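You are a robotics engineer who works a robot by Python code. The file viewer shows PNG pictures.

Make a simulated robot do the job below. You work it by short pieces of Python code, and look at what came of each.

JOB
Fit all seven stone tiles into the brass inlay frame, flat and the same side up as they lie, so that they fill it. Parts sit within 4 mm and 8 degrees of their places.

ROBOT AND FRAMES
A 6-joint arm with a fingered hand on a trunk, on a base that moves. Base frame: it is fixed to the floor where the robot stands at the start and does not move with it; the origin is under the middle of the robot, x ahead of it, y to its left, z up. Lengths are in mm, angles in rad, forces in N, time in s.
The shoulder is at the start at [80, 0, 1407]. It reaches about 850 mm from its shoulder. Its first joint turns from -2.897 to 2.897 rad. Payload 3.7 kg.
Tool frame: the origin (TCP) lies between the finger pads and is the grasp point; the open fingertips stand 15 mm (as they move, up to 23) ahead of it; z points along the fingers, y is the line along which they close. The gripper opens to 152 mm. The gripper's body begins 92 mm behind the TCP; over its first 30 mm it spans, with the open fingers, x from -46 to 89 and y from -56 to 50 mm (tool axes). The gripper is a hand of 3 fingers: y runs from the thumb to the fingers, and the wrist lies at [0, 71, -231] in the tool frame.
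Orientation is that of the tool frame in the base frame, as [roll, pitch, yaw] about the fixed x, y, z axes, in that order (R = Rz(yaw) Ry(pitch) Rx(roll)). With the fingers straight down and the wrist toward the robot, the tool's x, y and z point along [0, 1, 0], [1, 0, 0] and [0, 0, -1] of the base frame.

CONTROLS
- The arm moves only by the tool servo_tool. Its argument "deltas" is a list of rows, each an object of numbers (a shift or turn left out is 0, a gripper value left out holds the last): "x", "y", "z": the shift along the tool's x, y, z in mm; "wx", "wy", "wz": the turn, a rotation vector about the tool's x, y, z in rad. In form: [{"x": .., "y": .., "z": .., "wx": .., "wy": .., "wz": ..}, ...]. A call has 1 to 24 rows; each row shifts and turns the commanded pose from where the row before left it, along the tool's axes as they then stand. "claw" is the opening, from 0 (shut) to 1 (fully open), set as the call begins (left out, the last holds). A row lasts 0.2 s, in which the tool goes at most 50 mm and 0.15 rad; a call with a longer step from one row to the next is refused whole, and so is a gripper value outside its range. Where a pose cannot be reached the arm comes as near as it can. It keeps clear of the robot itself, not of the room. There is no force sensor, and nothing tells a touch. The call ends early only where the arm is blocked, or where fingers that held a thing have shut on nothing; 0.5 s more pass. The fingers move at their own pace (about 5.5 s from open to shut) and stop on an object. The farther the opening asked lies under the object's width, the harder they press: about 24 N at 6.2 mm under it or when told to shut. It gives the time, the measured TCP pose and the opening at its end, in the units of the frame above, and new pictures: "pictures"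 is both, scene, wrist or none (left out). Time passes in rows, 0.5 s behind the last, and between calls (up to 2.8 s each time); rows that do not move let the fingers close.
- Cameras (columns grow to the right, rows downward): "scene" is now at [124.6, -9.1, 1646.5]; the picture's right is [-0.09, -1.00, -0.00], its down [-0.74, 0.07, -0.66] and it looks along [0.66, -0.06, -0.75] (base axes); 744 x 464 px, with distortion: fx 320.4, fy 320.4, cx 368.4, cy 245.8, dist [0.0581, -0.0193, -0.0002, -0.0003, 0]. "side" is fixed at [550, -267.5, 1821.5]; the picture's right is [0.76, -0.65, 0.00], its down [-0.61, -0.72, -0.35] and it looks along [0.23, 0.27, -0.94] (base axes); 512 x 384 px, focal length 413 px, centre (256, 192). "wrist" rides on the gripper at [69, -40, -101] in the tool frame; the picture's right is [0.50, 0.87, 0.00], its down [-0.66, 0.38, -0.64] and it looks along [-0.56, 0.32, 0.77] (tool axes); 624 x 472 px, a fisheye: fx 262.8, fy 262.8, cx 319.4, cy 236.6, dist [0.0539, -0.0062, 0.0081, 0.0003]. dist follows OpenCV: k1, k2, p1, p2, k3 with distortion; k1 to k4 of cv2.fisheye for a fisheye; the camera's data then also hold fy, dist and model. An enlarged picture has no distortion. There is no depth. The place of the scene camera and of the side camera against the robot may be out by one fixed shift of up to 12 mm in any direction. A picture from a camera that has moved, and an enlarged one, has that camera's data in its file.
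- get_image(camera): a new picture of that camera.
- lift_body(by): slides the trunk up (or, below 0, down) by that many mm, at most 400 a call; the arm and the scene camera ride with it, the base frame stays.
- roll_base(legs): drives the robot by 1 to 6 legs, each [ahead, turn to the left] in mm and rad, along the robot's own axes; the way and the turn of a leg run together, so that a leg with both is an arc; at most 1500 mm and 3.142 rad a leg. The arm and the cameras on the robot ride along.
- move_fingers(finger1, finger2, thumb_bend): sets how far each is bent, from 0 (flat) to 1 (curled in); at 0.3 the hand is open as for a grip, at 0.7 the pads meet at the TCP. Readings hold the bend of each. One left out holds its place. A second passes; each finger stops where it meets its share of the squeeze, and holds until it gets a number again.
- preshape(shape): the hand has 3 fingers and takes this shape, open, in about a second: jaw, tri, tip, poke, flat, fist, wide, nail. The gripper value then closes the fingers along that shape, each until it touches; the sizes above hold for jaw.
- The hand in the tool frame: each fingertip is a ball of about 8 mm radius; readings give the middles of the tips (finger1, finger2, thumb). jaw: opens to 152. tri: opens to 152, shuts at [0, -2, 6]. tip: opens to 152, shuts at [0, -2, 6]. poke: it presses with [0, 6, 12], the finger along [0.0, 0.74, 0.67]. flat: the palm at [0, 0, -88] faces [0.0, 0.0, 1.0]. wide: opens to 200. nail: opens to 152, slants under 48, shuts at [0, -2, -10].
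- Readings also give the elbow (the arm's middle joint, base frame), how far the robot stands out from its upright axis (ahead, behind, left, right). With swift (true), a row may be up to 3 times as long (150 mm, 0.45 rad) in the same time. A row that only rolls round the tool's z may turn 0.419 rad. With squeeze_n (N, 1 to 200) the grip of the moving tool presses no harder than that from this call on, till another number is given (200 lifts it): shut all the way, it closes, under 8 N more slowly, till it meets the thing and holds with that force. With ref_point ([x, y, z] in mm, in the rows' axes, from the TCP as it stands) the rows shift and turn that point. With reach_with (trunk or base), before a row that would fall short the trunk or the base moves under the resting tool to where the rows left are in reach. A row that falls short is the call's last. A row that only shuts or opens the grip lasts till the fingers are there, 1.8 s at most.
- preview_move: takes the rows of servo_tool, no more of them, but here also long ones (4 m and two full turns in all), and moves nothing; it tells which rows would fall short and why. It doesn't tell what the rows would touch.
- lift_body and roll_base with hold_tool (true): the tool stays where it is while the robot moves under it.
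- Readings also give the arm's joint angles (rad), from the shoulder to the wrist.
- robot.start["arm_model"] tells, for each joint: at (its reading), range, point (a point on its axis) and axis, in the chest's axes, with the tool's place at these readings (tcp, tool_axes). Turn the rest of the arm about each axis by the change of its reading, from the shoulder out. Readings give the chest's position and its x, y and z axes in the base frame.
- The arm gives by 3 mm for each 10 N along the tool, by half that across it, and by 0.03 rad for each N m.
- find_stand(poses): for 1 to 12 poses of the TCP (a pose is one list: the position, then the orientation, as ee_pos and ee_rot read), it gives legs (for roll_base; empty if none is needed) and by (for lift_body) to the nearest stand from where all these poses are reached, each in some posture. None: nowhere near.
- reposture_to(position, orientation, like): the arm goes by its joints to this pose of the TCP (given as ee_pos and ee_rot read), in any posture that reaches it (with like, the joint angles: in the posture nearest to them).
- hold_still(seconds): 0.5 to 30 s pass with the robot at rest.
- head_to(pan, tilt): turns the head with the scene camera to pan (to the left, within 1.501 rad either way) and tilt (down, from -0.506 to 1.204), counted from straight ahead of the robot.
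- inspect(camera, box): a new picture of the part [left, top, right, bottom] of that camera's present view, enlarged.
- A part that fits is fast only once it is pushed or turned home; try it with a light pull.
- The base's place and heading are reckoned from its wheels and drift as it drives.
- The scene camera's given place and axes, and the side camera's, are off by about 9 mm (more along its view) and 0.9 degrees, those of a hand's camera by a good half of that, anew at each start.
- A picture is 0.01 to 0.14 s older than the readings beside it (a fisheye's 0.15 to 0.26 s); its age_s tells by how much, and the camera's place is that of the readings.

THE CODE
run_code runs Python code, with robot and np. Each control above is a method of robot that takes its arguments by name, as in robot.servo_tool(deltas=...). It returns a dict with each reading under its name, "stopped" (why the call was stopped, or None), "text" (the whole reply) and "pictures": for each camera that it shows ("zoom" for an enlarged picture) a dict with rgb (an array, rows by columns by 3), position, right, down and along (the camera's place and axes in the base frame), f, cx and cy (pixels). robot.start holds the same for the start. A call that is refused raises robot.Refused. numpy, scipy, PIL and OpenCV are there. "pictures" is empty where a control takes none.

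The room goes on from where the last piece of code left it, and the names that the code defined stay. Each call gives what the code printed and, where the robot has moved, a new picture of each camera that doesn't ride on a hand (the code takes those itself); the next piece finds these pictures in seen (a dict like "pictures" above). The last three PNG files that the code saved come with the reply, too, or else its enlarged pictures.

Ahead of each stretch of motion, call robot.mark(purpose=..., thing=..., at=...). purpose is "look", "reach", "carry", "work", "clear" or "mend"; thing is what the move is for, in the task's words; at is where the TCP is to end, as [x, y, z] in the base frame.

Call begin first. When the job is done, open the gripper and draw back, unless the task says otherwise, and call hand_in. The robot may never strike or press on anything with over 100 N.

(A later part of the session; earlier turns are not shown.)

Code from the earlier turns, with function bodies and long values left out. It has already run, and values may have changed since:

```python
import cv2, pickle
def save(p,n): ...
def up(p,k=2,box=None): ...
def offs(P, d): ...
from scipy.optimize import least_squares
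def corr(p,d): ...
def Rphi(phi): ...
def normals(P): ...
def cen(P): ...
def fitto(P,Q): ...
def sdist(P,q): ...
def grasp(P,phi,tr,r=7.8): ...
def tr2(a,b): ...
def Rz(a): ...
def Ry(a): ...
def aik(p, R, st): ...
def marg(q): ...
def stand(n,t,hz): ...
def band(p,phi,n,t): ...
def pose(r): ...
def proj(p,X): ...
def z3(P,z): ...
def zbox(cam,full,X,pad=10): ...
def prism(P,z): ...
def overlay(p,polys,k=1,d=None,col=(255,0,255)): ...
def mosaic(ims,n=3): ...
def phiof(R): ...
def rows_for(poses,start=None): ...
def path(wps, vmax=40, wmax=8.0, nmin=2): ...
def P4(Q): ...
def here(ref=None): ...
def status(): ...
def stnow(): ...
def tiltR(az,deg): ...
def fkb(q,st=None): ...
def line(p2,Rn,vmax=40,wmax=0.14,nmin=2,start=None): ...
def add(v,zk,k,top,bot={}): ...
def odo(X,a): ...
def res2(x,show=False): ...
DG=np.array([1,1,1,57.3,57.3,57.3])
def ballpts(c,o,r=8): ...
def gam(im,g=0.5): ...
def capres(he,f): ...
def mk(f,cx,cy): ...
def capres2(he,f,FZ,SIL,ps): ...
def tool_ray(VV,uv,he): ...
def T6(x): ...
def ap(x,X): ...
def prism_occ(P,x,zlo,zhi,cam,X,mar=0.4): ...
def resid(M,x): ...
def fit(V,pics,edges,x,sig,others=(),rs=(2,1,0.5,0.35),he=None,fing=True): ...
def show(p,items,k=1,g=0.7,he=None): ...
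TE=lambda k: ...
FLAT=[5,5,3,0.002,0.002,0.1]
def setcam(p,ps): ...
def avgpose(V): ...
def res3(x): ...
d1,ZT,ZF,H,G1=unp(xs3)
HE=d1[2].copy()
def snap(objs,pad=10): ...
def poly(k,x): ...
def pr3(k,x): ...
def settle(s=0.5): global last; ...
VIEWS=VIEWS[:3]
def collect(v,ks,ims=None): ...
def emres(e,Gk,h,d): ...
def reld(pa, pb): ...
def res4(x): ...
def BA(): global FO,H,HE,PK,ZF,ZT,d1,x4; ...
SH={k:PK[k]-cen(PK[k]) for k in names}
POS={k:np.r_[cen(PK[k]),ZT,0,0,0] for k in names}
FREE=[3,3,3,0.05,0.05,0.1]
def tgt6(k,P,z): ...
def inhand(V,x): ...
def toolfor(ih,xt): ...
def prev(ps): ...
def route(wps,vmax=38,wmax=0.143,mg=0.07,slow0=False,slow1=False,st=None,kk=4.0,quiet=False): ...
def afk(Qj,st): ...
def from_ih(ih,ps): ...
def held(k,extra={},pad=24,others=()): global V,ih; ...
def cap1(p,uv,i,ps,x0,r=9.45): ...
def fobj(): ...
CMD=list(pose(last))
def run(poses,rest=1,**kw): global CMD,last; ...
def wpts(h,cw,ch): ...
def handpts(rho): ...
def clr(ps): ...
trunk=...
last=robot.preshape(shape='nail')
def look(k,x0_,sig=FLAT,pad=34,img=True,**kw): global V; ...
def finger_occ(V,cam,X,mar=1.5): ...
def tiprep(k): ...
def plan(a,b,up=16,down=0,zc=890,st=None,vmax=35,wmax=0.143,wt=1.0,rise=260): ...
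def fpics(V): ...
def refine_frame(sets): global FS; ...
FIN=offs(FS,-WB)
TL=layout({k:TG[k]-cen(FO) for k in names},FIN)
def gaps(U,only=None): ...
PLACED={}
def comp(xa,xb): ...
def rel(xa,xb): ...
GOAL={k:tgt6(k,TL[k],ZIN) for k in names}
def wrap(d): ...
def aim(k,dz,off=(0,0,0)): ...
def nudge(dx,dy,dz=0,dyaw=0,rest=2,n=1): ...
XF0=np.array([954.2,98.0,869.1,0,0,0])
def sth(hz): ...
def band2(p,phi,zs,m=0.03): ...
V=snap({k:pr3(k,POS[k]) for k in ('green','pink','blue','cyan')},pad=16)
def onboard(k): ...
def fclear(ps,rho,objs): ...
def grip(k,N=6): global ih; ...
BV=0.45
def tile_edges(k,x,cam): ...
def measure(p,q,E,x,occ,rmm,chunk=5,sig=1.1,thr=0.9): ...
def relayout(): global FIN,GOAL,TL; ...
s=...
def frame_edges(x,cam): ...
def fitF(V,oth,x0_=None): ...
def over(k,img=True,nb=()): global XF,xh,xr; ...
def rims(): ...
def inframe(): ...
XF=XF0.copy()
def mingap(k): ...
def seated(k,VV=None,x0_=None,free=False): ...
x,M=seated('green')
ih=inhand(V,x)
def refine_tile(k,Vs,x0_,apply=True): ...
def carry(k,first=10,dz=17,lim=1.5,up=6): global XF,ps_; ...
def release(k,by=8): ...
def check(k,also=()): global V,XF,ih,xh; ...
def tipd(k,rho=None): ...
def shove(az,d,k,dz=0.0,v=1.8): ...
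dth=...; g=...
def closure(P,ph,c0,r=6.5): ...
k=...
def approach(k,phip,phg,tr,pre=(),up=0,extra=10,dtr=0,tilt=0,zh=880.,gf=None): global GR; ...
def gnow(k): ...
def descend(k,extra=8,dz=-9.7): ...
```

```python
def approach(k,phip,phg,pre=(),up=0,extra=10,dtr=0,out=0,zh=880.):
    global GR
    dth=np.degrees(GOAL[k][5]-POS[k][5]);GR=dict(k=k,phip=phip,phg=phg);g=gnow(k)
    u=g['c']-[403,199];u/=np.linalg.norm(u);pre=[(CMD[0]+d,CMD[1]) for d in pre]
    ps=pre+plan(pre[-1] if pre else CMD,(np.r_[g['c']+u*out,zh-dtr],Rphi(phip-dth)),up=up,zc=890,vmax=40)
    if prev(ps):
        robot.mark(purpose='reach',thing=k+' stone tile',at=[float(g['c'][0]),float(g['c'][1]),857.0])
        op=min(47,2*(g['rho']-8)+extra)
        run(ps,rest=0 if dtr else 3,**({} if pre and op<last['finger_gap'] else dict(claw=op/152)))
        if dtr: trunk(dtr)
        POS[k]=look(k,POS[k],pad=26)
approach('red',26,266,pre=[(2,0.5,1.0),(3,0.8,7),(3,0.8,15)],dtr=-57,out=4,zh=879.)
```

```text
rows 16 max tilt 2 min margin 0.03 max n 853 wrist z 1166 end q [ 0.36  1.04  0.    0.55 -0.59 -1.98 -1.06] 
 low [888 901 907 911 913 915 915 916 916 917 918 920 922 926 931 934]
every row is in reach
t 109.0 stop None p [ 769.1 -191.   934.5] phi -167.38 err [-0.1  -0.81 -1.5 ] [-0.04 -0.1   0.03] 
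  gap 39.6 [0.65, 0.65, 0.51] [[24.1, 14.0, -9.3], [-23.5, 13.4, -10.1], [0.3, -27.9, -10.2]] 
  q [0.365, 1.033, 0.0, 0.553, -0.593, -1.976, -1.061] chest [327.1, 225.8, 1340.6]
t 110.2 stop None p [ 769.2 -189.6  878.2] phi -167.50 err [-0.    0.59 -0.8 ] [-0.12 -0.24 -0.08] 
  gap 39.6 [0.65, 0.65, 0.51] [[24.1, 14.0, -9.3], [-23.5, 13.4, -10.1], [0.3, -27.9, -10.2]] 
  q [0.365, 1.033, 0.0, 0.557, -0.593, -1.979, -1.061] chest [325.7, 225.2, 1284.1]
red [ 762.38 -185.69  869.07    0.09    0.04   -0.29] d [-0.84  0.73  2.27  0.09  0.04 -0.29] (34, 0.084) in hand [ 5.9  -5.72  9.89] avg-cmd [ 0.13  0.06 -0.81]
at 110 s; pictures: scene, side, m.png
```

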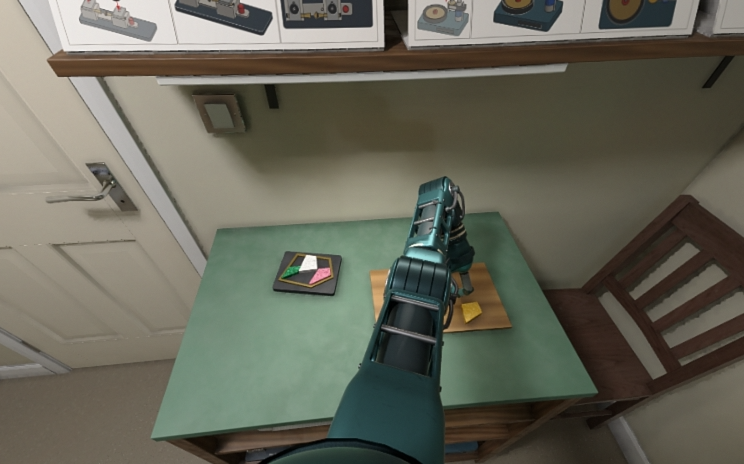

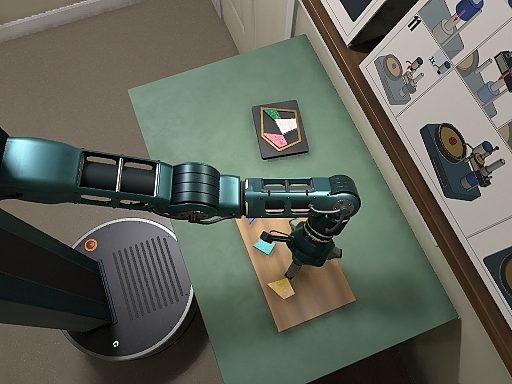

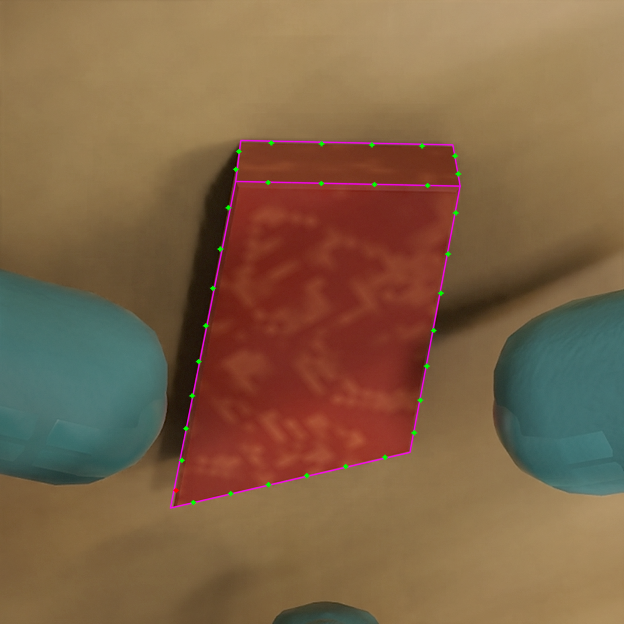

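```python
Vr=V
refine_tile('red',[Vr,VIEWS[1]],np.r_[POS['red'][:2],867.6,0,0,POS['red'][5]]);relayout()
x,M,s=fit(V,[V['z']['red']],TE('red'),POS['red'],FLAT);print(x*DG,s);POS['red']=x
g=gnow('red');dth=np.degrees(GOAL['red'][5]-x[5]);print(aik([*g['c'],x[2]-9.6],Rphi(26-dth),stnow()))
if prev(line([*g['c'],x[2]-9.6],Rphi(26-dth),vmax=8)): descend('red',extra=9,dz=-9.6)
```

```text
[ 762.45 -185.73  868.94    0.08    0.04   -0.28] 34 0.083
Traceback (most recent call last):
  File "code93", line 2, in <module>
    refine_tile('red',[Vr,VIEWS[1]],np.r_[POS['red'][:2],867.6,0,0,POS['red'][5]]);relayout()
    ~~~~~~~~~~~^^^^^^^^^^^^^^^^^^^^^^^^^^^^^^^^^^^^^^^^^^^^^^^^^^^^^^^^^^^^^^^^^^^
  File "code84", line 5, in refine_tile
    x,M,s=fit(VV,[VV['z'][k]],TE(k),x0_,[3,3,1.0,0.002,0.002,0.03]);sets.append(([m for m in M if abs(m['r'])<0.4],x,866.8-(VV['avg'][0]-VV['ps'][0])[2]));print('  ',x*DG,s['n'],s['med'])
                                                                                                                            ~~^^^^^^^
KeyError: 'avg'
at 110 s; pictures: none, as the robot has not moved
```

```python
for VV in VIEWS[:3]: VV['avg']=VV['ps']
refine_tile('red',[Vr,VIEWS[1]],np.r_[POS['red'][:2],867.6,0,0,POS['red'][5]]);relayout()
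x,M,s=fit(V,[V['z']['red']],TE('red'),POS['red'],FLAT);print(x*DG,s);POS['red']=x
g=gnow('red');dth=np.degrees(GOAL['red'][5]-x[5]);print(aik([*g['c'],x[2]-9.6],Rphi(26-dth),stnow()))
if prev(line([*g['c'],x[2]-9.6],Rphi(26-dth),vmax=8)): descend('red',extra=9,dz=-9.6)
```

```text
[ 762.45 -185.73  868.94    0.08    0.04   -0.28] 34 0.083
   [ 763.08 -185.67  866.43    0.03   -0.06    0.29] 35 0.043
red [ 0.15  0.1   0.02  0.01  0.03 -0.05 -0.21 -0.06] 0.82
gaps [0.41 0.64] rms 0.0528737790134891
[ 762.68 -185.98  868.42    0.12    0.04   -0.12] {'n': 34, 'med': 0.05, 'sd': array([0.08, 0.08, 0.17, 0.11, 0.11, 0.11])}
[ 0.36  1.03  0.    0.49 -0.58 -1.92 -1.01]
every row is in reach
{'c': array([ 765.85, -186.73]), 'rho': np.float64(21.943212484626297), 'e': [0, 1, 2], 'mar': array([11.67, 12.89, 14.37]), 'dev': array([-35.4 ,  17.64,  17.86])}
t 111.5 stop None p [ 765.1 -186.8  855.9] phi -167.38 err [-0.75 -0.07 -2.92] [-0.01 -0.21  0.09] 
  gap 36.5 [0.65, 0.65, 0.51] [[23.2, 13.0, -10.1], [-23.3, 12.5, -10.2], [-0.1, -26.7, -10.3]] 
  q [0.365, 1.014, 0.0, 0.518, -0.581, -1.932, -1.026] chest [325.8, 225.1, 1284.1]
red [ 762.68 -185.59  868.87    0.18    0.05   -0.21] d [-0.01  0.39  0.46  0.06  0.02 -0.1 ] (34, 0.09) in hand [  1.79  -2.82 -10.07] avg-cmd [-0.63 -0.17 -1.93]
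centre off [-0.01  0.39]
at 112 s; pictures: scene, side, m.png
```

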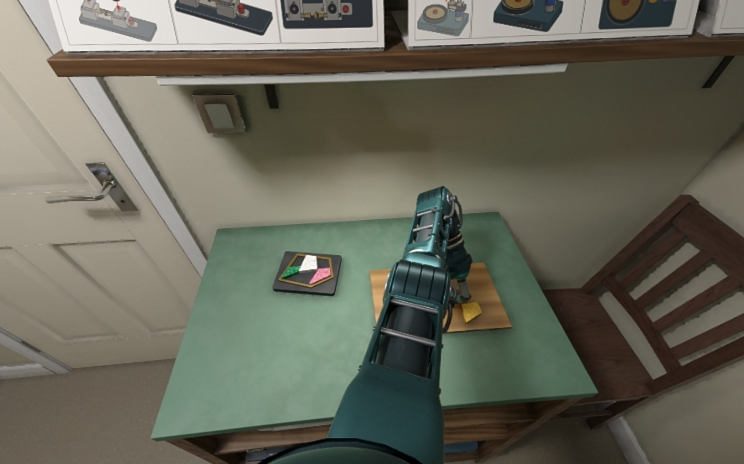

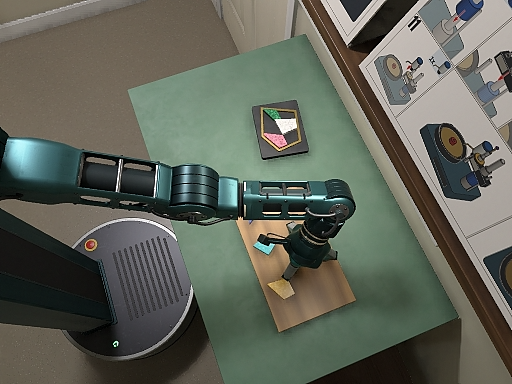

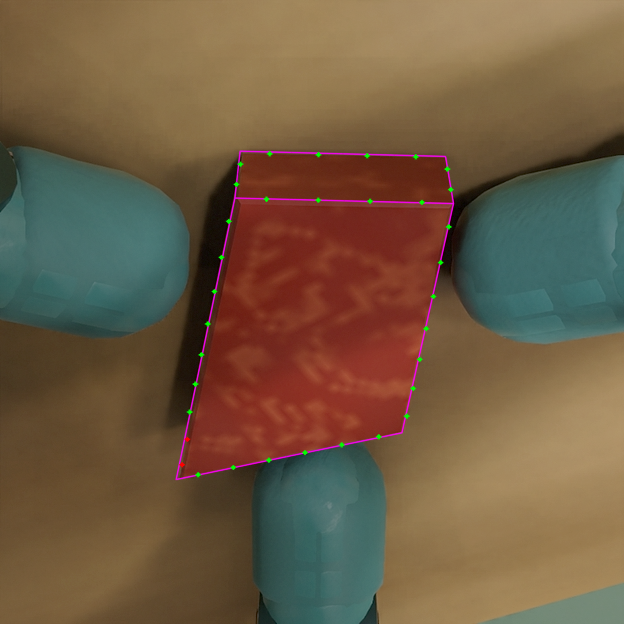

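```python
Vr2=V
x,M,s=fit(V,[V['z']['red']],TE('red'),POS['red'],FREE);print(x*DG,s)
grip('red',6)
```

```text
[ 762.56 -185.42  869.12    0.71   -0.04    0.13] {'n': 34, 'med': 0.059, 'sd': array([0.11, 0.12, 0.2 , 0.26, 0.41, 0.15])}
t 112.9 stop None p [ 765.  -186.7  855.6] phi -167.38 err [-0.85  0.03 -3.22] [-0.01 -0.21  0.09] 
  gap 27.9 [0.7, 0.7, 0.53] [[17.9, 9.4, -9.2], [-18.1, 10.4, -11.7], [0.5, -24.3, -9.7]] 
  q [0.365, 1.014, 0.0, 0.518, -0.581, -1.932, -1.026] chest [325.9, 225.0, 1284.1]
red [ 760.9  -185.58  869.05    0.91   -2.19    2.36] d [-1.78  0.    0.18  0.73 -2.24  2.57] (28, 0.022) in hand [  2.18  -4.55 -10.26] avg-cmd [-0.75 -0.1  -2.2 ]
  tip 0 outside 6.1 above -1.7  tip 1 outside 7.0 above 1.1  tip 2 outside 7.1 above 0.2
t 113.8 stop None p [ 765.5 -186.6  866.1] phi -167.38 err [-0.35  0.13 -0.72] [-0.04 -0.1   0.09] 
  gap 26.6 [0.7, 0.7, 0.54] [[17.9, 9.4, -9.2], [-17.8, 10.3, -9.6], [-0.3, -23.2, -9.6]] 
  q [0.363, 1.004, 0.0, 0.572, -0.59, -1.969, -1.051] chest [326.0, 225.0, 1284.1]
held red in hand [ 2.11 -4.33 -9.89] moved [-0.07  0.22  0.36] [1.09 0.66 0.06] tilt in hand [-1.15 -1.05] {'n': 25, 'med': 0.014, 'sd': array([0.09, 0.11, 0.19, 0.28, 0.37, 0.12])}
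  tip 0 outside 5.9 above -1.3  tip 1 outside 6.5 above -0.2  tip 2 outside 6.5 above 0.1
at 114 s; pictures: scene, side, m.png
```

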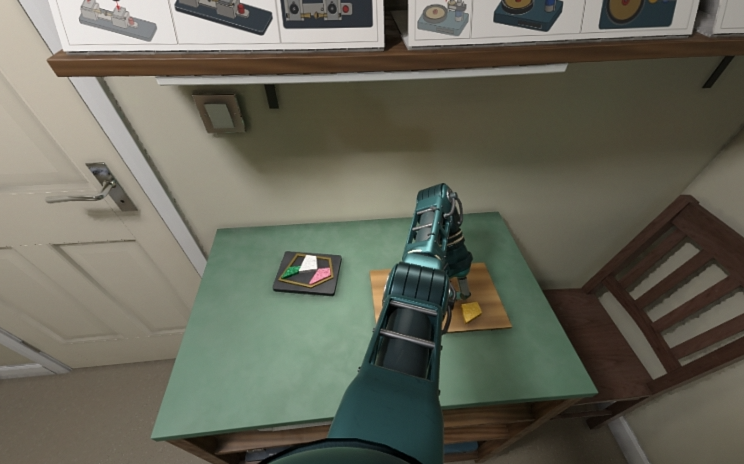

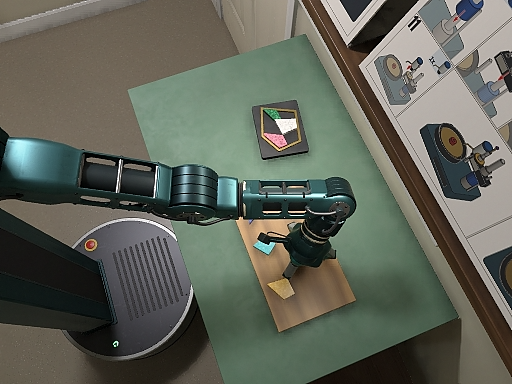

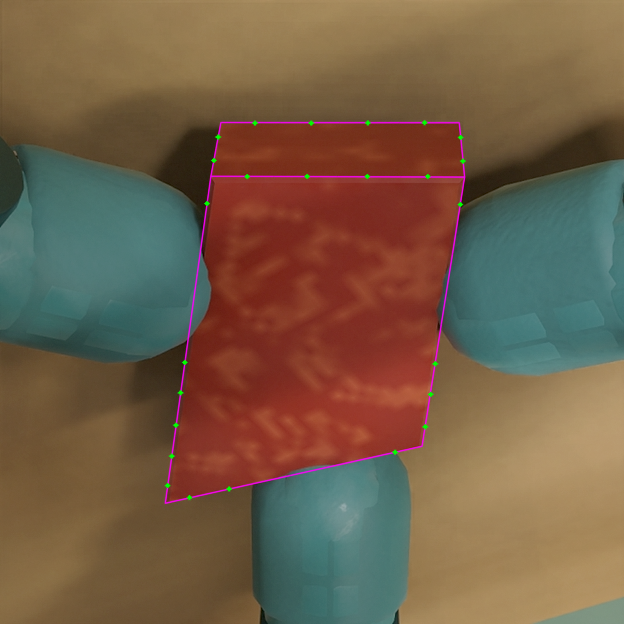

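```python
carry('red',first=6,dz=19,up=3,lim=1.2)
if np.linalg.norm(CMD[0][:2]-XF0[:2])<60:
    for dz in (13,12,11,10): print(dz,[fclear(aim('red',dz),r_,inframe()) for r_ in (21.3,25)])
```

```text
rows 24 max tilt 26 min margin 0.03 max n 912 wrist z 1148 end q [-0.12  0.81  0.    1.05  0.44 -1.28  2.51] 
 low [868 878 887 892 891 890 889 888 887 886 886 886 886 886 886 887 888 889 889 889 889 887 884 880]
every row is in reach
t 115.7 stop None p [ 881.  -187.7  909.1] phi 164.05 err [-0.88 -0.98 -0.54] [-0.14 -0.31 -0.2 ] 
  gap 26.4 [0.7, 0.7, 0.54] [[17.9, 9.4, -9.2], [-17.8, 10.3, -9.6], [-0.3, -23.2, -9.6]] 
  q [0.307, 1.054, 0.0, 0.653, -0.206, -1.93, -0.36] chest [325.8, 224.9, 1284.1]
held red in hand [ 2.08 -4.3  -9.59] moved [-0.03  0.04  0.3 ] [-0.13  0.03  0.16] tilt in hand [-1.17 -1.18] {'n': 25, 'med': 0.014, 'sd': array([0.09, 0.17, 0.13, 0.23, 0.42, 0.16])}
t 120.4 stop None p [986.6 112.7 882.5] phi 23.80 err [ 0.49 -0.5  -1.47] [ 0.07 -0.3   0.16] 
  gap 27.2 [0.7, 0.7, 0.53] [[17.9, 9.4, -9.2], [-17.8, 10.3, -9.6], [-0.3, -23.2, -9.6]] 
  q [-0.115, 0.796, 0.0, 1.066, 0.442, -1.285, 2.503] chest [325.9, 225.2, 1284.1]
held red in hand [ 2.03 -4.28 -9.89] moved [-0.05  0.02 -0.29] [0.3  0.51 0.07] tilt in hand [-1.68 -0.88] {'n': 25, 'med': 0.017, 'sd': array([0.11, 0.09, 0.19, 0.33, 0.35, 0.14])}
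frame [954.39  98.36 869.91  -0.01   0.03  -0.04] 126 {'n': 145, 'med': 0.024, 'sd': array([0.02, 0.02, 0.04, 0.05, 0.05, 0.03])}
OFF GOAL [-0.35 -0.29 18.23 -0.34 -0.72 -0.01]
  white-red [0.95 0.36]  red-green [2.14 0.94]  red-wall0 [1.08 1.06]  red-wall1 [0.66 0.79]
13 [{'white': 0.8, 'green': 2.0, 'rim0': 7.9}, {'white': 0.7, 'green': 2.1}]
12 [{'white': -0.2, 'green': 1.0, 'rim0': 6.9}, {'white': -0.3, 'green': 1.1, 'rim0': 7.2}]
11 [{'white': -1.2, 'green': -0.0, 'rim0': 5.9}, {'white': -1.3, 'green': 0.1, 'rim0': 6.2}]
10 [{'white': -2.2, 'green': -1.0, 'rim0': 4.9}, {'white': -2.3, 'green': -0.9, 'rim0': 5.2}]
at 120 s; pictures: scene, side, m.png
```

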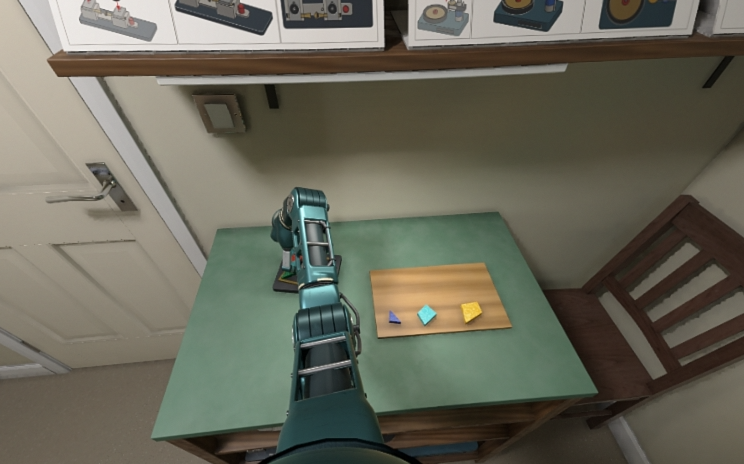

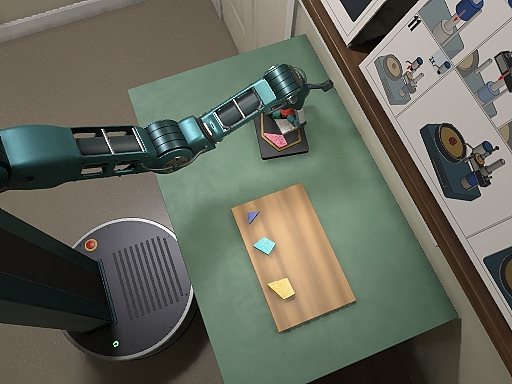

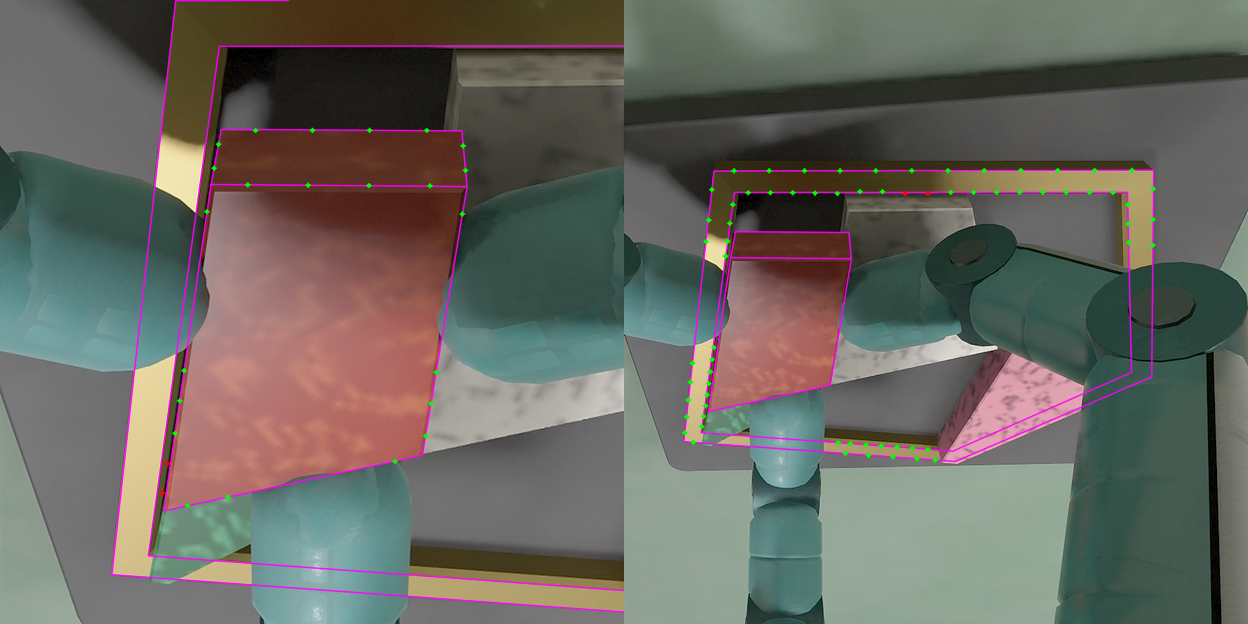

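```python
run(line(*aim('red',11.4,(0.05,0.15,0)),vmax=3.5),rest=3)
over('red',nb=['white','pink'])
```

```text
t 121.9 stop None p [985.7 113.8 877.2] phi 23.80 err [-0.68  0.11  0.01] [ 0.1  -0.29  0.16] 
  gap 26.9 [0.7, 0.7, 0.53] [[17.9, 9.4, -9.2], [-17.8, 10.3, -9.6], [-0.3, -23.2, -9.6]] 
  q [-0.115, 0.806, 0.0, 1.023, 0.445, -1.267, 2.496] chest [325.9, 225.2, 1284.1]
held red in hand [  2.24  -4.6  -10.4 ] moved [ 0.22 -0.32 -0.51] [ 0.3  -0.66  0.63] tilt in hand [-1.01 -0.59] {'n': 25, 'med': 0.044, 'sd': array([0.13, 0.12, 0.22, 0.34, 0.36, 0.13])}
frame [954.16  98.04 869.77   0.03   0.1   -0.08] 117 {'n': 134, 'med': 0.018, 'sd': array([0.03, 0.02, 0.04, 0.04, 0.04, 0.03])}
   white moved [ 0.38  0.19 -0.   -0.   -0.   -0.02] {'n': 17, 'med': 0.008, 'sd': array([0.05, 0.06, 0.03, 0.03, 0.03, 0.12])}
   pink moved [ 0.11  0.44 -0.   -0.    0.    0.04] {'n': 22, 'med': 0.053, 'sd': array([0.09, 0.08, 0.03, 0.03, 0.03, 0.18])}
OFF GOAL [ 0.64  0.41 12.08  0.74  0.01 -0.64]
  white-red [2.27 1.29]  red-green [2.78 1.95]  red-wall0 [-0.41  0.07]  red-wall1 [0.15 0.53]
at 122 s; pictures: scene, side, m.png
```

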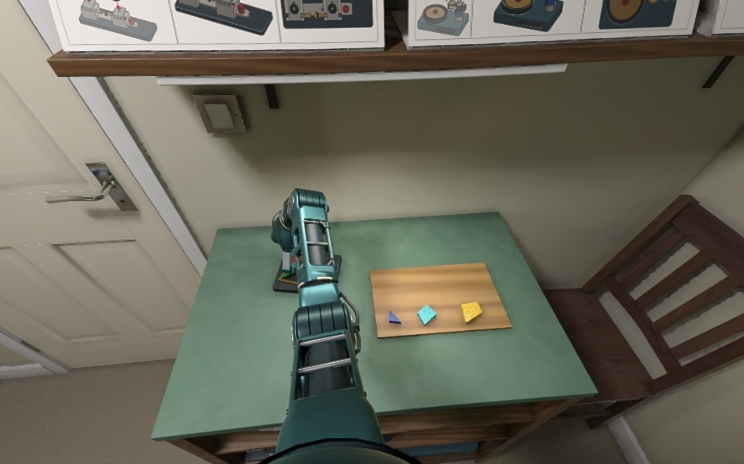

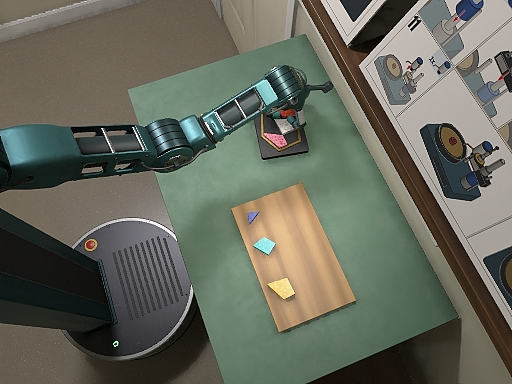

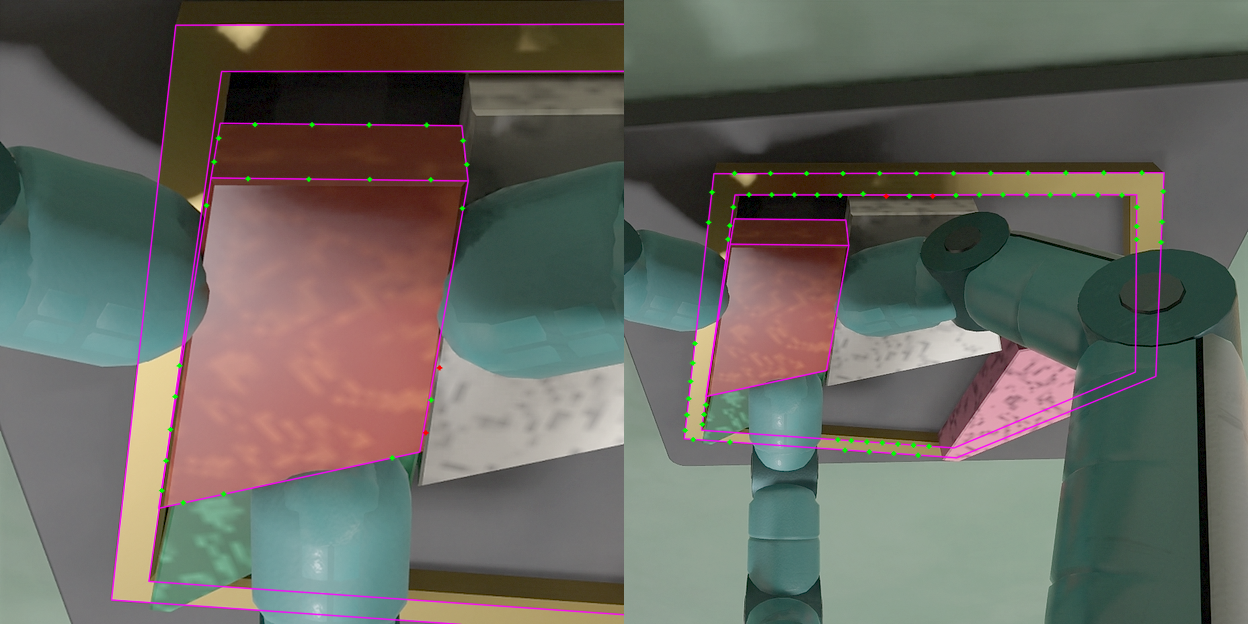

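```python
ZIN=5.5;HB=10.5;HF=5.0
for d_ in (GOAL,PLACED):
    for k in d_: d_[k][2]=ZIN
def rectify(VV,k,ih_,res=0.1):
    P=SH[k];lo=P.min(0)-1;hi=P.max(0)+1;gx,gy=np.meshgrid(np.arange(lo[0],hi[0],res),np.arange(lo[1],hi[1],res))
    X=ap(from_ih(ih_,VV['ps']),np.c_[gx.ravel(),gy.ravel(),np.full(gx.size,BV)]);q=corr(VV['z'][k],HE);uv=np.float32(proj(q,X)-0.5)
    im=cv2.remap(np.log(VV['z'][k]['rgb'].astype(np.float32).sum(2)+30),uv[:,0].reshape(gx.shape),uv[:,1].reshape(gx.shape),cv2.INTER_LINEAR)
    m=np.zeros(gx.shape,np.uint8);cv2.fillPoly(m,[np.int32((offs(P,-1.2)-lo)/res)],1);Xs=X.reshape(*gx.shape,3)[::5,::5]
    oc=cv2.resize(np.uint8(finger_occ(VV,q['position'],Xs.reshape(-1,3)).reshape(Xs.shape[:2])),gx.shape[::-1],interpolation=cv2.INTER_NEAREST);m[oc>0]=0;mf=np.float32(m)
    bl=lambda s:cv2.GaussianBlur(im*mf,(0,0),s)/(cv2.GaussianBlur(mf,(0,0),s)+1e-4)
    return (bl(1.5)-bl(8))*mf,m,lo
def texmove(Va,Vb,k,ih_):
    A,m,lo=rectify(Va,k,ih_);B,m2,_=rectify(Vb,k,ih_)
    cc,Wm=cv2.findTransformECC(A,B,np.eye(2,3,dtype=np.float32),cv2.MOTION_EUCLIDEAN,(3,80,1e-6),m&m2,1)
    c=-lo/0.1;d=(Wm[:,:2]@c+Wm[:,2]-c)*0.1;return d,np.arctan2(Wm[1,0],Wm[0,0]),cc
HV=[VV for VV in VIEWS if 'red' in VV['z']][-4:]
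x,M,s=fit(HV[1],[HV[1]['z']['red']],TE('red'),from_ih(ih,HV[1]['ps']),FREE);ih=inhand(HV[1],x);print(ih[1],s)
for VV in HV: d,a,cc=texmove(HV[1],VV,'red',ih);print(d,np.degrees(a).round(2),round(cc,2))
xh=from_ih(ih,V['ps']);xr=rel(XF,xh);print('OFF',wrap(xr-GOAL['red'])*DG)
PLACED['red']=xr
for m in ('white','pink'): seated(m,x0_=PLACED[m])
del PLACED['red'];gaps({m:poly(m,v)[:,:2] for m,v in {**PLACED,'red':xr}.items()},'red')
```

```text
[ 2.08 -4.3  -9.6 ] {'n': 25, 'med': 0.014, 'sd': array([0.09, 0.17, 0.13, 0.23, 0.42, 0.16])}
[ 0.1  -0.17] 0.15 0.91
[0. 0.] -0.0 1.0
[ 0.2 -0.2] -0.2 0.77
[ 0.2  -0.23] -0.16 0.73
OFF [ 0.3   0.46 11.56  0.36  0.47  0.07]
white flat fit [ 0.09 -0.71  0.01  0.    0.01  0.85] 17 0.037 | free [ 0.25 -0.75  0.21  0.05  0.    0.8 ] 0.004 [0.29 0.13 0.39 0.31 0.3  0.18]
  white-yellow [0.99 0.27]  white-red [1.62 1.08]  white-green [0.8  0.01]  white-cyan [ 0.06 -0.52]  white-wall1 [ 0.32 -0.01]
pink flat fit [-0.91 -0.1  -0.   -0.    0.    0.09] 22 0.047 | free [-1.71 -0.09 -0.75  0.3   1.02 -0.59] 0.009 [1.49 0.91 0.89 0.94 1.3  1.13]
  yellow-pink [1.09 1.25]  pink-cyan [1.18 1.27]  pink-wall2 [0.4  0.32]  pink-wall3 [-0.31 -0.36]  pink-wall4 [0.01 0.  ]
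  white-red [1.62 1.08]  red-green [2.53 1.32]  red-wall0 [0.13 0.04]  red-wall1 [0.56 0.66]
at 122 s; pictures: none, as the robot has not moved
```

```python
release('red',by=8);check('red',('white',))
```

```text
t 123.2 stop None p [985.7 113.8 877.4] phi 23.80 err [-0.68  0.11  0.21] [-0.01 -0.34  0.16] 
  gap 34.1 [0.66, 0.67, 0.52] [[21.9, 12.9, -10.0], [-22.6, 13.3, -10.1], [0.0, -26.0, -10.3]] 
  q [-0.115, 0.806, 0.0, 1.023, 0.445, -1.267, 2.496] chest [325.9, 225.2, 1284.1]
frame [954.1   98.04 869.48  -0.01   0.1   -0.1 ] 117 136
white flat fit [ 0.03 -0.67  0.01  0.    0.01  0.85] 24 0.038 | free [ 0.24 -0.78  0.28  0.04 -0.01  0.86] 0.004 [0.24 0.12 0.34 0.24 0.27 0.12]
  white-yellow [0.92 0.2 ]  white-red [1.64 1.1 ]  white-green [0.81 0.02]  white-cyan [ 0.08 -0.5 ]  white-wall1 [0.39 0.06]
red flat fit [1.09 0.31 0.   0.   0.   1.53] 24 0.153 | free [ 1.63 -0.3   1.68  2.25 -2.87  1.67] 0.048 [0.16 0.15 0.3  0.36 0.53 0.16]
  white-red [1.66 2.01]  red-green [3.54 1.52]  red-wall0 [ 0.37 -0.89]  red-wall1 [ 0.04 -0.46]
  tip 0 outside 11.4 above 11.4  tip 1 outside 12.4 above 12.8  tip 2 outside 8.5 above 13.0
at 123 s; pictures: scene, side, m.png
```

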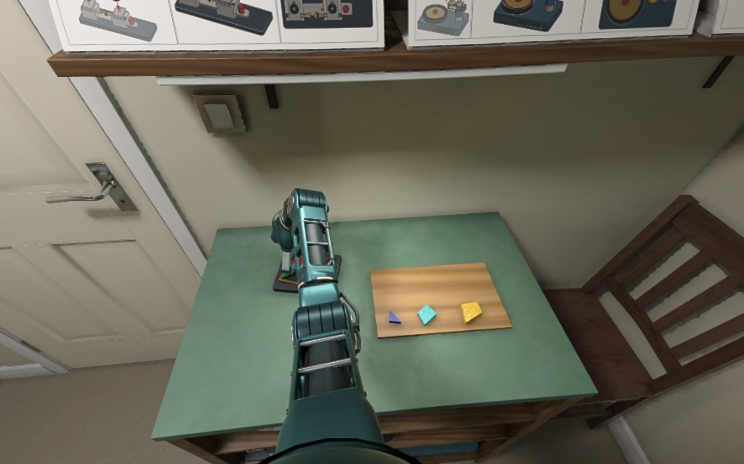

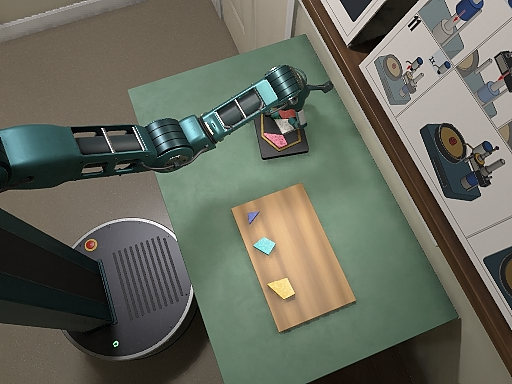

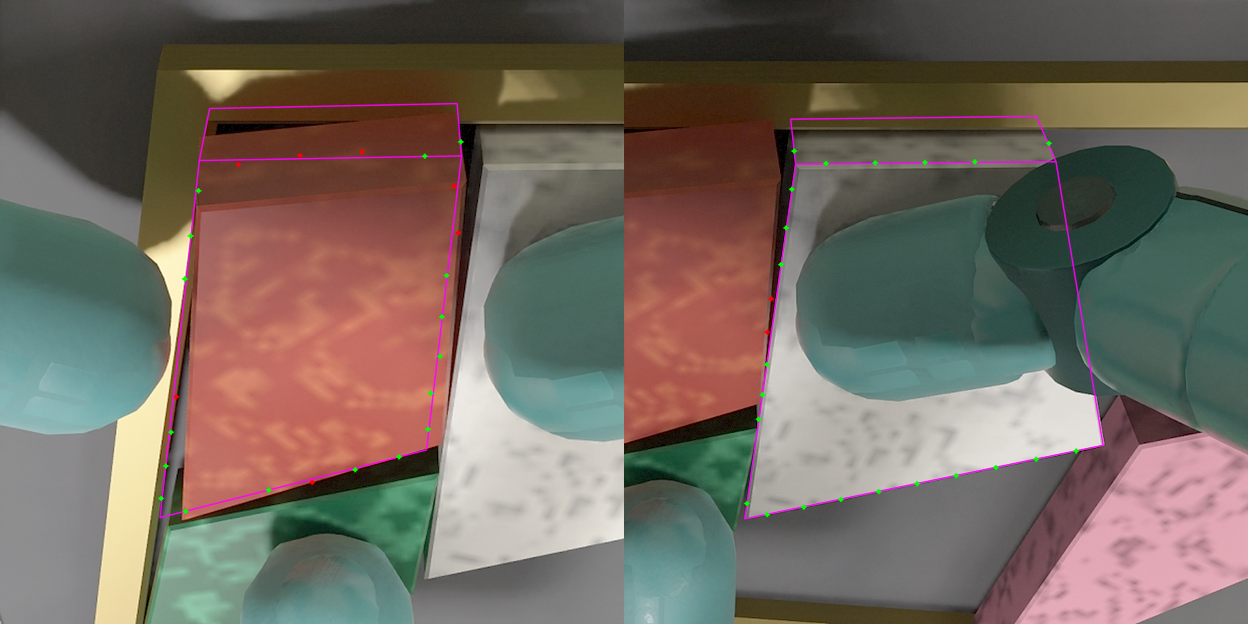

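```python
def manual(k,top,bot={},x0_=None,scale=1):
    q=corr(V['z'][k],HE);X=np.array([np.r_[SH[k][i],0] for i in top]+[np.r_[SH[k][i],-H] for i in bot]);uv=np.array(list(top.values())+list(bot.values()),float)/scale
    o=least_squares(lambda x:(proj(q,ap(x,X))-uv).ravel(),comp(XF,GOAL[k]) if x0_ is None else x0_);print(o.fun);return o.x
def lies(k,x0_,rs=(0.6,0.4,0.35)):
    global xh,xr
    oth=[(SH[m],comp(XF,v),-HB,0.4) for m,v in PLACED.items() if m!=k]+rims()
    xh,M,s=fit(V,[V['z'][k]],TE(k),x0_,FREE,others=oth,rs=rs);xr=rel(XF,xh);print(wrap(xr-GOAL[k])*DG,s)
    Bm=ap(xr,z3(SH[k],-H));print('corner heights',ap(xr,z3(SH[k],0))[:,2]-ZIN)
    U={m:poly(m,v)[:,:2] for m,v in PLACED.items()};print('lower edge');U[k]=Bm[:,:2];gaps(U,k);print('upper edge');U[k]=poly(k,xr)[:,:2];gaps(U,k)
    save(show(V['z'][k],[(TE(k),xh,M)],1,0.55),'m.png')
x=manual('red',{3:(198,206),0:(466,178),1:(441,444),2:(182,520)},{3:(204,136),0:(458,112)});lies('red',x)
```

```text
[ 1.17 -2.57  1.02  2.15  1.83 -0.86 -0.16  0.37 -2.   -0.21 -1.75  1.06]
[ 0.41 -0.68  2.72 -1.93 -8.94  4.36] {'n': 34, 'med': 0.015, 'sd': array([0.12, 0.11, 0.22, 0.3 , 0.26, 0.13])}
corner heights [ 5.09 -0.06 -0.08  6.27]
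lower edge
  white-red [0.6  2.37]  red-green [5.18 1.81]  red-wall0 [ 1.93 -1.31]  red-wall1 [-0.65 -2.38]
upper edge
  white-red [-0.07  1.77]  red-green [3.66 0.29]  red-wall0 [ 2.78 -0.46]  red-wall1 [ 0.75 -0.98]
at 123 s; pictures: m.png
```

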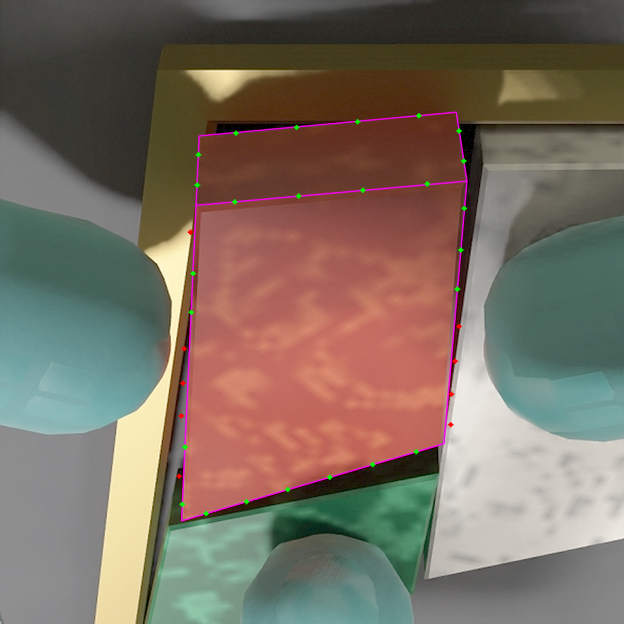

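```python
import inspect as _I
status()
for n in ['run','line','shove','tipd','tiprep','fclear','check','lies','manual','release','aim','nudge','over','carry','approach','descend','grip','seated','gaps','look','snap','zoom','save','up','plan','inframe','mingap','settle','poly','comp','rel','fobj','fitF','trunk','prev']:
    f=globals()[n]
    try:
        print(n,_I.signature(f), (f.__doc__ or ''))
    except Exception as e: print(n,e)
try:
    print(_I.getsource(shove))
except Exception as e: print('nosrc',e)
import os
print(os.listdir('/workdir/runs/start0')[:50])
```

```text
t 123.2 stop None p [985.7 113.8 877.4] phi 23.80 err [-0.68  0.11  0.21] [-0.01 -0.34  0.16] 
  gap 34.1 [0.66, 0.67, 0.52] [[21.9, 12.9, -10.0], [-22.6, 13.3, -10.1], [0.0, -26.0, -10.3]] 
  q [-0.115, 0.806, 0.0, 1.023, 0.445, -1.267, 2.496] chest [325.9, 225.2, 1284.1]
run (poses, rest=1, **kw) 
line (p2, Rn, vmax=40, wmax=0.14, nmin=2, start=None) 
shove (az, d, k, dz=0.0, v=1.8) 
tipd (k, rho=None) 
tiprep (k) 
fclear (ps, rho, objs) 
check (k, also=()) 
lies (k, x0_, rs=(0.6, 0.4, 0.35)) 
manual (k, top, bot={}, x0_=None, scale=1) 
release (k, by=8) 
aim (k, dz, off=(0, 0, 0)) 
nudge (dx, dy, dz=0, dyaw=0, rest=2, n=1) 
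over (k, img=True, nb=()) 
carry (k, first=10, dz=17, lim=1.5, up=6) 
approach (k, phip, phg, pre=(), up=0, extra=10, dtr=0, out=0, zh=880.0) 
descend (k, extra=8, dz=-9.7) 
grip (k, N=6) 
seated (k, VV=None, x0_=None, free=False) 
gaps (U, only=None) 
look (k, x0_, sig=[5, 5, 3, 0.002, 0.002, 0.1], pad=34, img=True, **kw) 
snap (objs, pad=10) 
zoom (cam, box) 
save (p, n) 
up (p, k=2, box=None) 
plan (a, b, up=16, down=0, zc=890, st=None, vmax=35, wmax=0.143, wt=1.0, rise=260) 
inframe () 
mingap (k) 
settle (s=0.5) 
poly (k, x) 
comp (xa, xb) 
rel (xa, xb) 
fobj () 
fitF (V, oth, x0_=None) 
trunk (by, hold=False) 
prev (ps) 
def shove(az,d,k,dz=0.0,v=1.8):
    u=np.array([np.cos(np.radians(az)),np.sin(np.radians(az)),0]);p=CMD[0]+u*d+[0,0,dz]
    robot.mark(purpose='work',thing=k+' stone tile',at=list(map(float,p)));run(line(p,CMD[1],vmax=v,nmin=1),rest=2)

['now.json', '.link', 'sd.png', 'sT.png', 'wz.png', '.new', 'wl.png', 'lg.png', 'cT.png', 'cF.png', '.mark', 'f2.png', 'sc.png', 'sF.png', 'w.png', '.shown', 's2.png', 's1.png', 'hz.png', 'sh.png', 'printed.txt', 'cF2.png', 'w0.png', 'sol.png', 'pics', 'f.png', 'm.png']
at 123 s; pictures: none, as the robot has not moved
```

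```python
for k in SH: print(k, np.round(poly(k,comp(XF,GOAL[k]))[:,:2],1).tolist())
print('FIN',np.round(ap(XF,z3(FIN,0))[:,:2],1).tolist()); print(XF)
print('red now',np.round(poly('red',xh),1).tolist())
w=robot.get_image(camera='wrist')['pictures']['wrist'];save(up(w,2),'w.png')
```

```text
green [[971.6, 111.1], [956.5, 123.4], [953.7, 164.4], [955.7, 166.7], [980.5, 140.9]]
blue [[934.6, 141.4], [953.3, 163.7], [956.2, 123.8]]
pink [[932.9, 47.2], [910.6, 52.9], [905.8, 106.5], [909.1, 110.4], [941.3, 74.2]]
cyan [[964.5, 39.0], [933.3, 47.1], [942.8, 78.1], [983.5, 66.0]]
red [[999.1, 88.4], [971.9, 110.8], [980.7, 140.6], [1012.5, 107.4]]
white [[942.9, 78.5], [956.8, 122.6], [998.9, 88.1], [983.7, 66.4]]
yellow [[941.3, 74.7], [909.4, 110.7], [934.3, 141.1], [956.6, 123.0]]
FIN [[955.7, 167.7], [1013.2, 107.5], [964.9, 38.3], [910.1, 52.4], [905.2, 106.8]]
[954.1   98.04 869.48  -0.     0.    -0.  ]
red now [[1001.1, 88.5, 880.0], [972.8, 108.7, 874.9], [979.3, 139.0, 874.8], [1013.0, 108.5, 881.1]]
at 123 s; pictures: w.png
```

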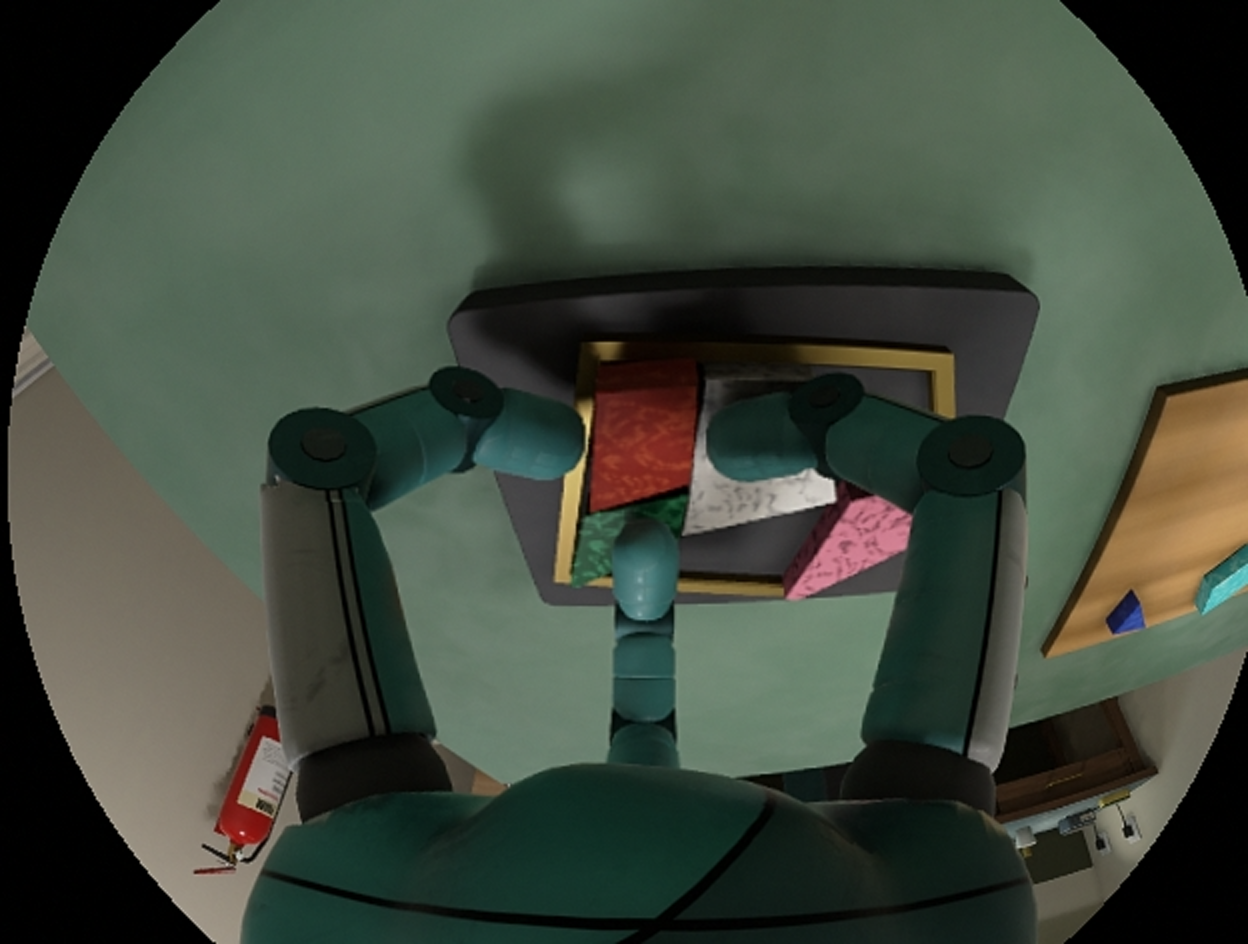

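```python
p0=CMD[0].copy();pt=np.array([993.0,84.3,877.5])
robot.mark(purpose='mend',thing='red stone tile',at=list(map(float,pt)))
ps=[(p0+[0.5,0,3.5],CMD[1]),(p0+[2.5,-3,7.5],CMD[1]),(p0+[6,-14,9],CMD[1]),(pt+[1,3,7.5],CMD[1]),(pt+[0.7,0,3.5],CMD[1]),(pt,CMD[1])]
if prev(ps):
    run(ps,rest=2)
    V=snap({'red':pr3('red',xh),**fobj()},pad=24)
    lies('red',xh,rs=(1.2,0.6,0.35));ih=inhand(V,xh);tiprep('red')
```

```text
every row is in reach
t 124.9 stop None p [992.6  84.7 875.7] phi 23.80 err [-0.4  0.4 -1.8] [ 0.1  -0.29  0.16] 
  gap 34.1 [0.66, 0.67, 0.52] [[21.9, 12.9, -10.0], [-22.6, 13.3, -10.1], [0.0, -26.0, -10.3]] 
  q [-0.066, 0.873, 0.0, 0.885, 0.482, -1.225, 2.417] chest [326.0, 225.1, 1284.1]
[ 0.7  -1.32  4.08 -1.23 -9.78  3.52] {'n': 23, 'med': 0.081, 'sd': array([0.22, 0.25, 0.32, 0.4 , 0.5 , 0.17])}
corner heights [6.25 0.97 1.49 7.9 ]
lower edge
  white-red [0.68 1.91]  red-green [5.67 2.7 ]  red-wall0 [ 1.57 -0.94]  red-wall1 [-1.41 -2.84]
upper edge
  white-red [-0.17  1.11]  red-green [4.04 1.09]  red-wall0 [2.6  0.09]  red-wall1 [ 0.04 -1.4 ]
  tip 0 outside 30.8 above 6.6  tip 1 outside 7.1 above 12.0  tip 2 outside 10.7 above 4.4
at 125 s; pictures: scene, side, m.png
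```

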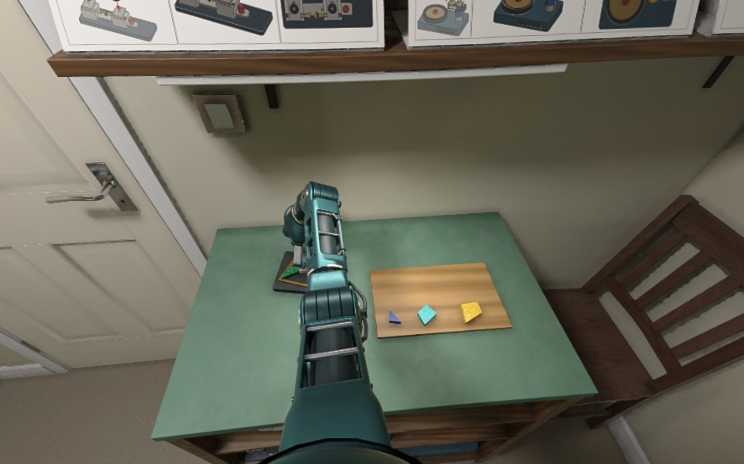

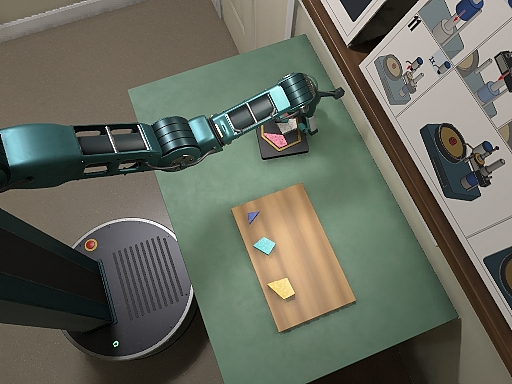

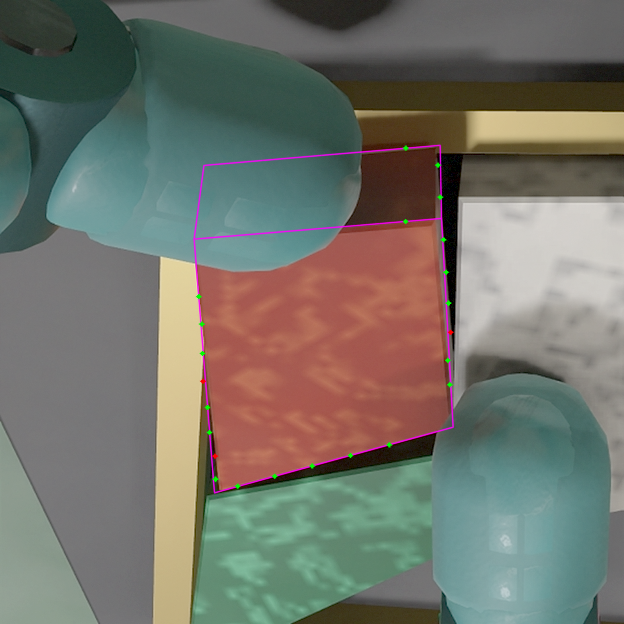

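```python
def shove(az,d,k,dz=0.0,v=1.8,purpose='mend'):
    u=np.array([np.cos(np.radians(az)),np.sin(np.radians(az)),0]);p=CMD[0]+u*d+[0,0,dz]
    robot.mark(purpose=purpose,thing=k+' stone tile',at=list(map(float,p)));ps=line(p,CMD[1],vmax=v,nmin=1)
    if dz>0: ps=[(np.r_[a[:2],p[2]],b) for a,b in ps]
    run(ps,rest=2)
shove(173,8,'red',dz=1.0,v=2.0)
V=snap({'red':pr3('red',xh),**fobj()},pad=24)
save(V['z']['red'],'m.png')
```

```text
t 126.6 stop None p [985.7  85.5 877.7] phi 23.80 err [ 0.64  0.23 -0.8 ] [-0.01 -0.34  0.16] 
  gap 34.1 [0.66, 0.67, 0.52] [[21.9, 12.9, -10.0], [-22.6, 13.3, -10.1], [0.0, -26.0, -10.3]] 
  q [-0.065, 0.834, 0.0, 0.97, 0.475, -1.265, 2.438] chest [325.9, 225.2, 1284.1]
at 127 s; pictures: scene, side, m.png
```

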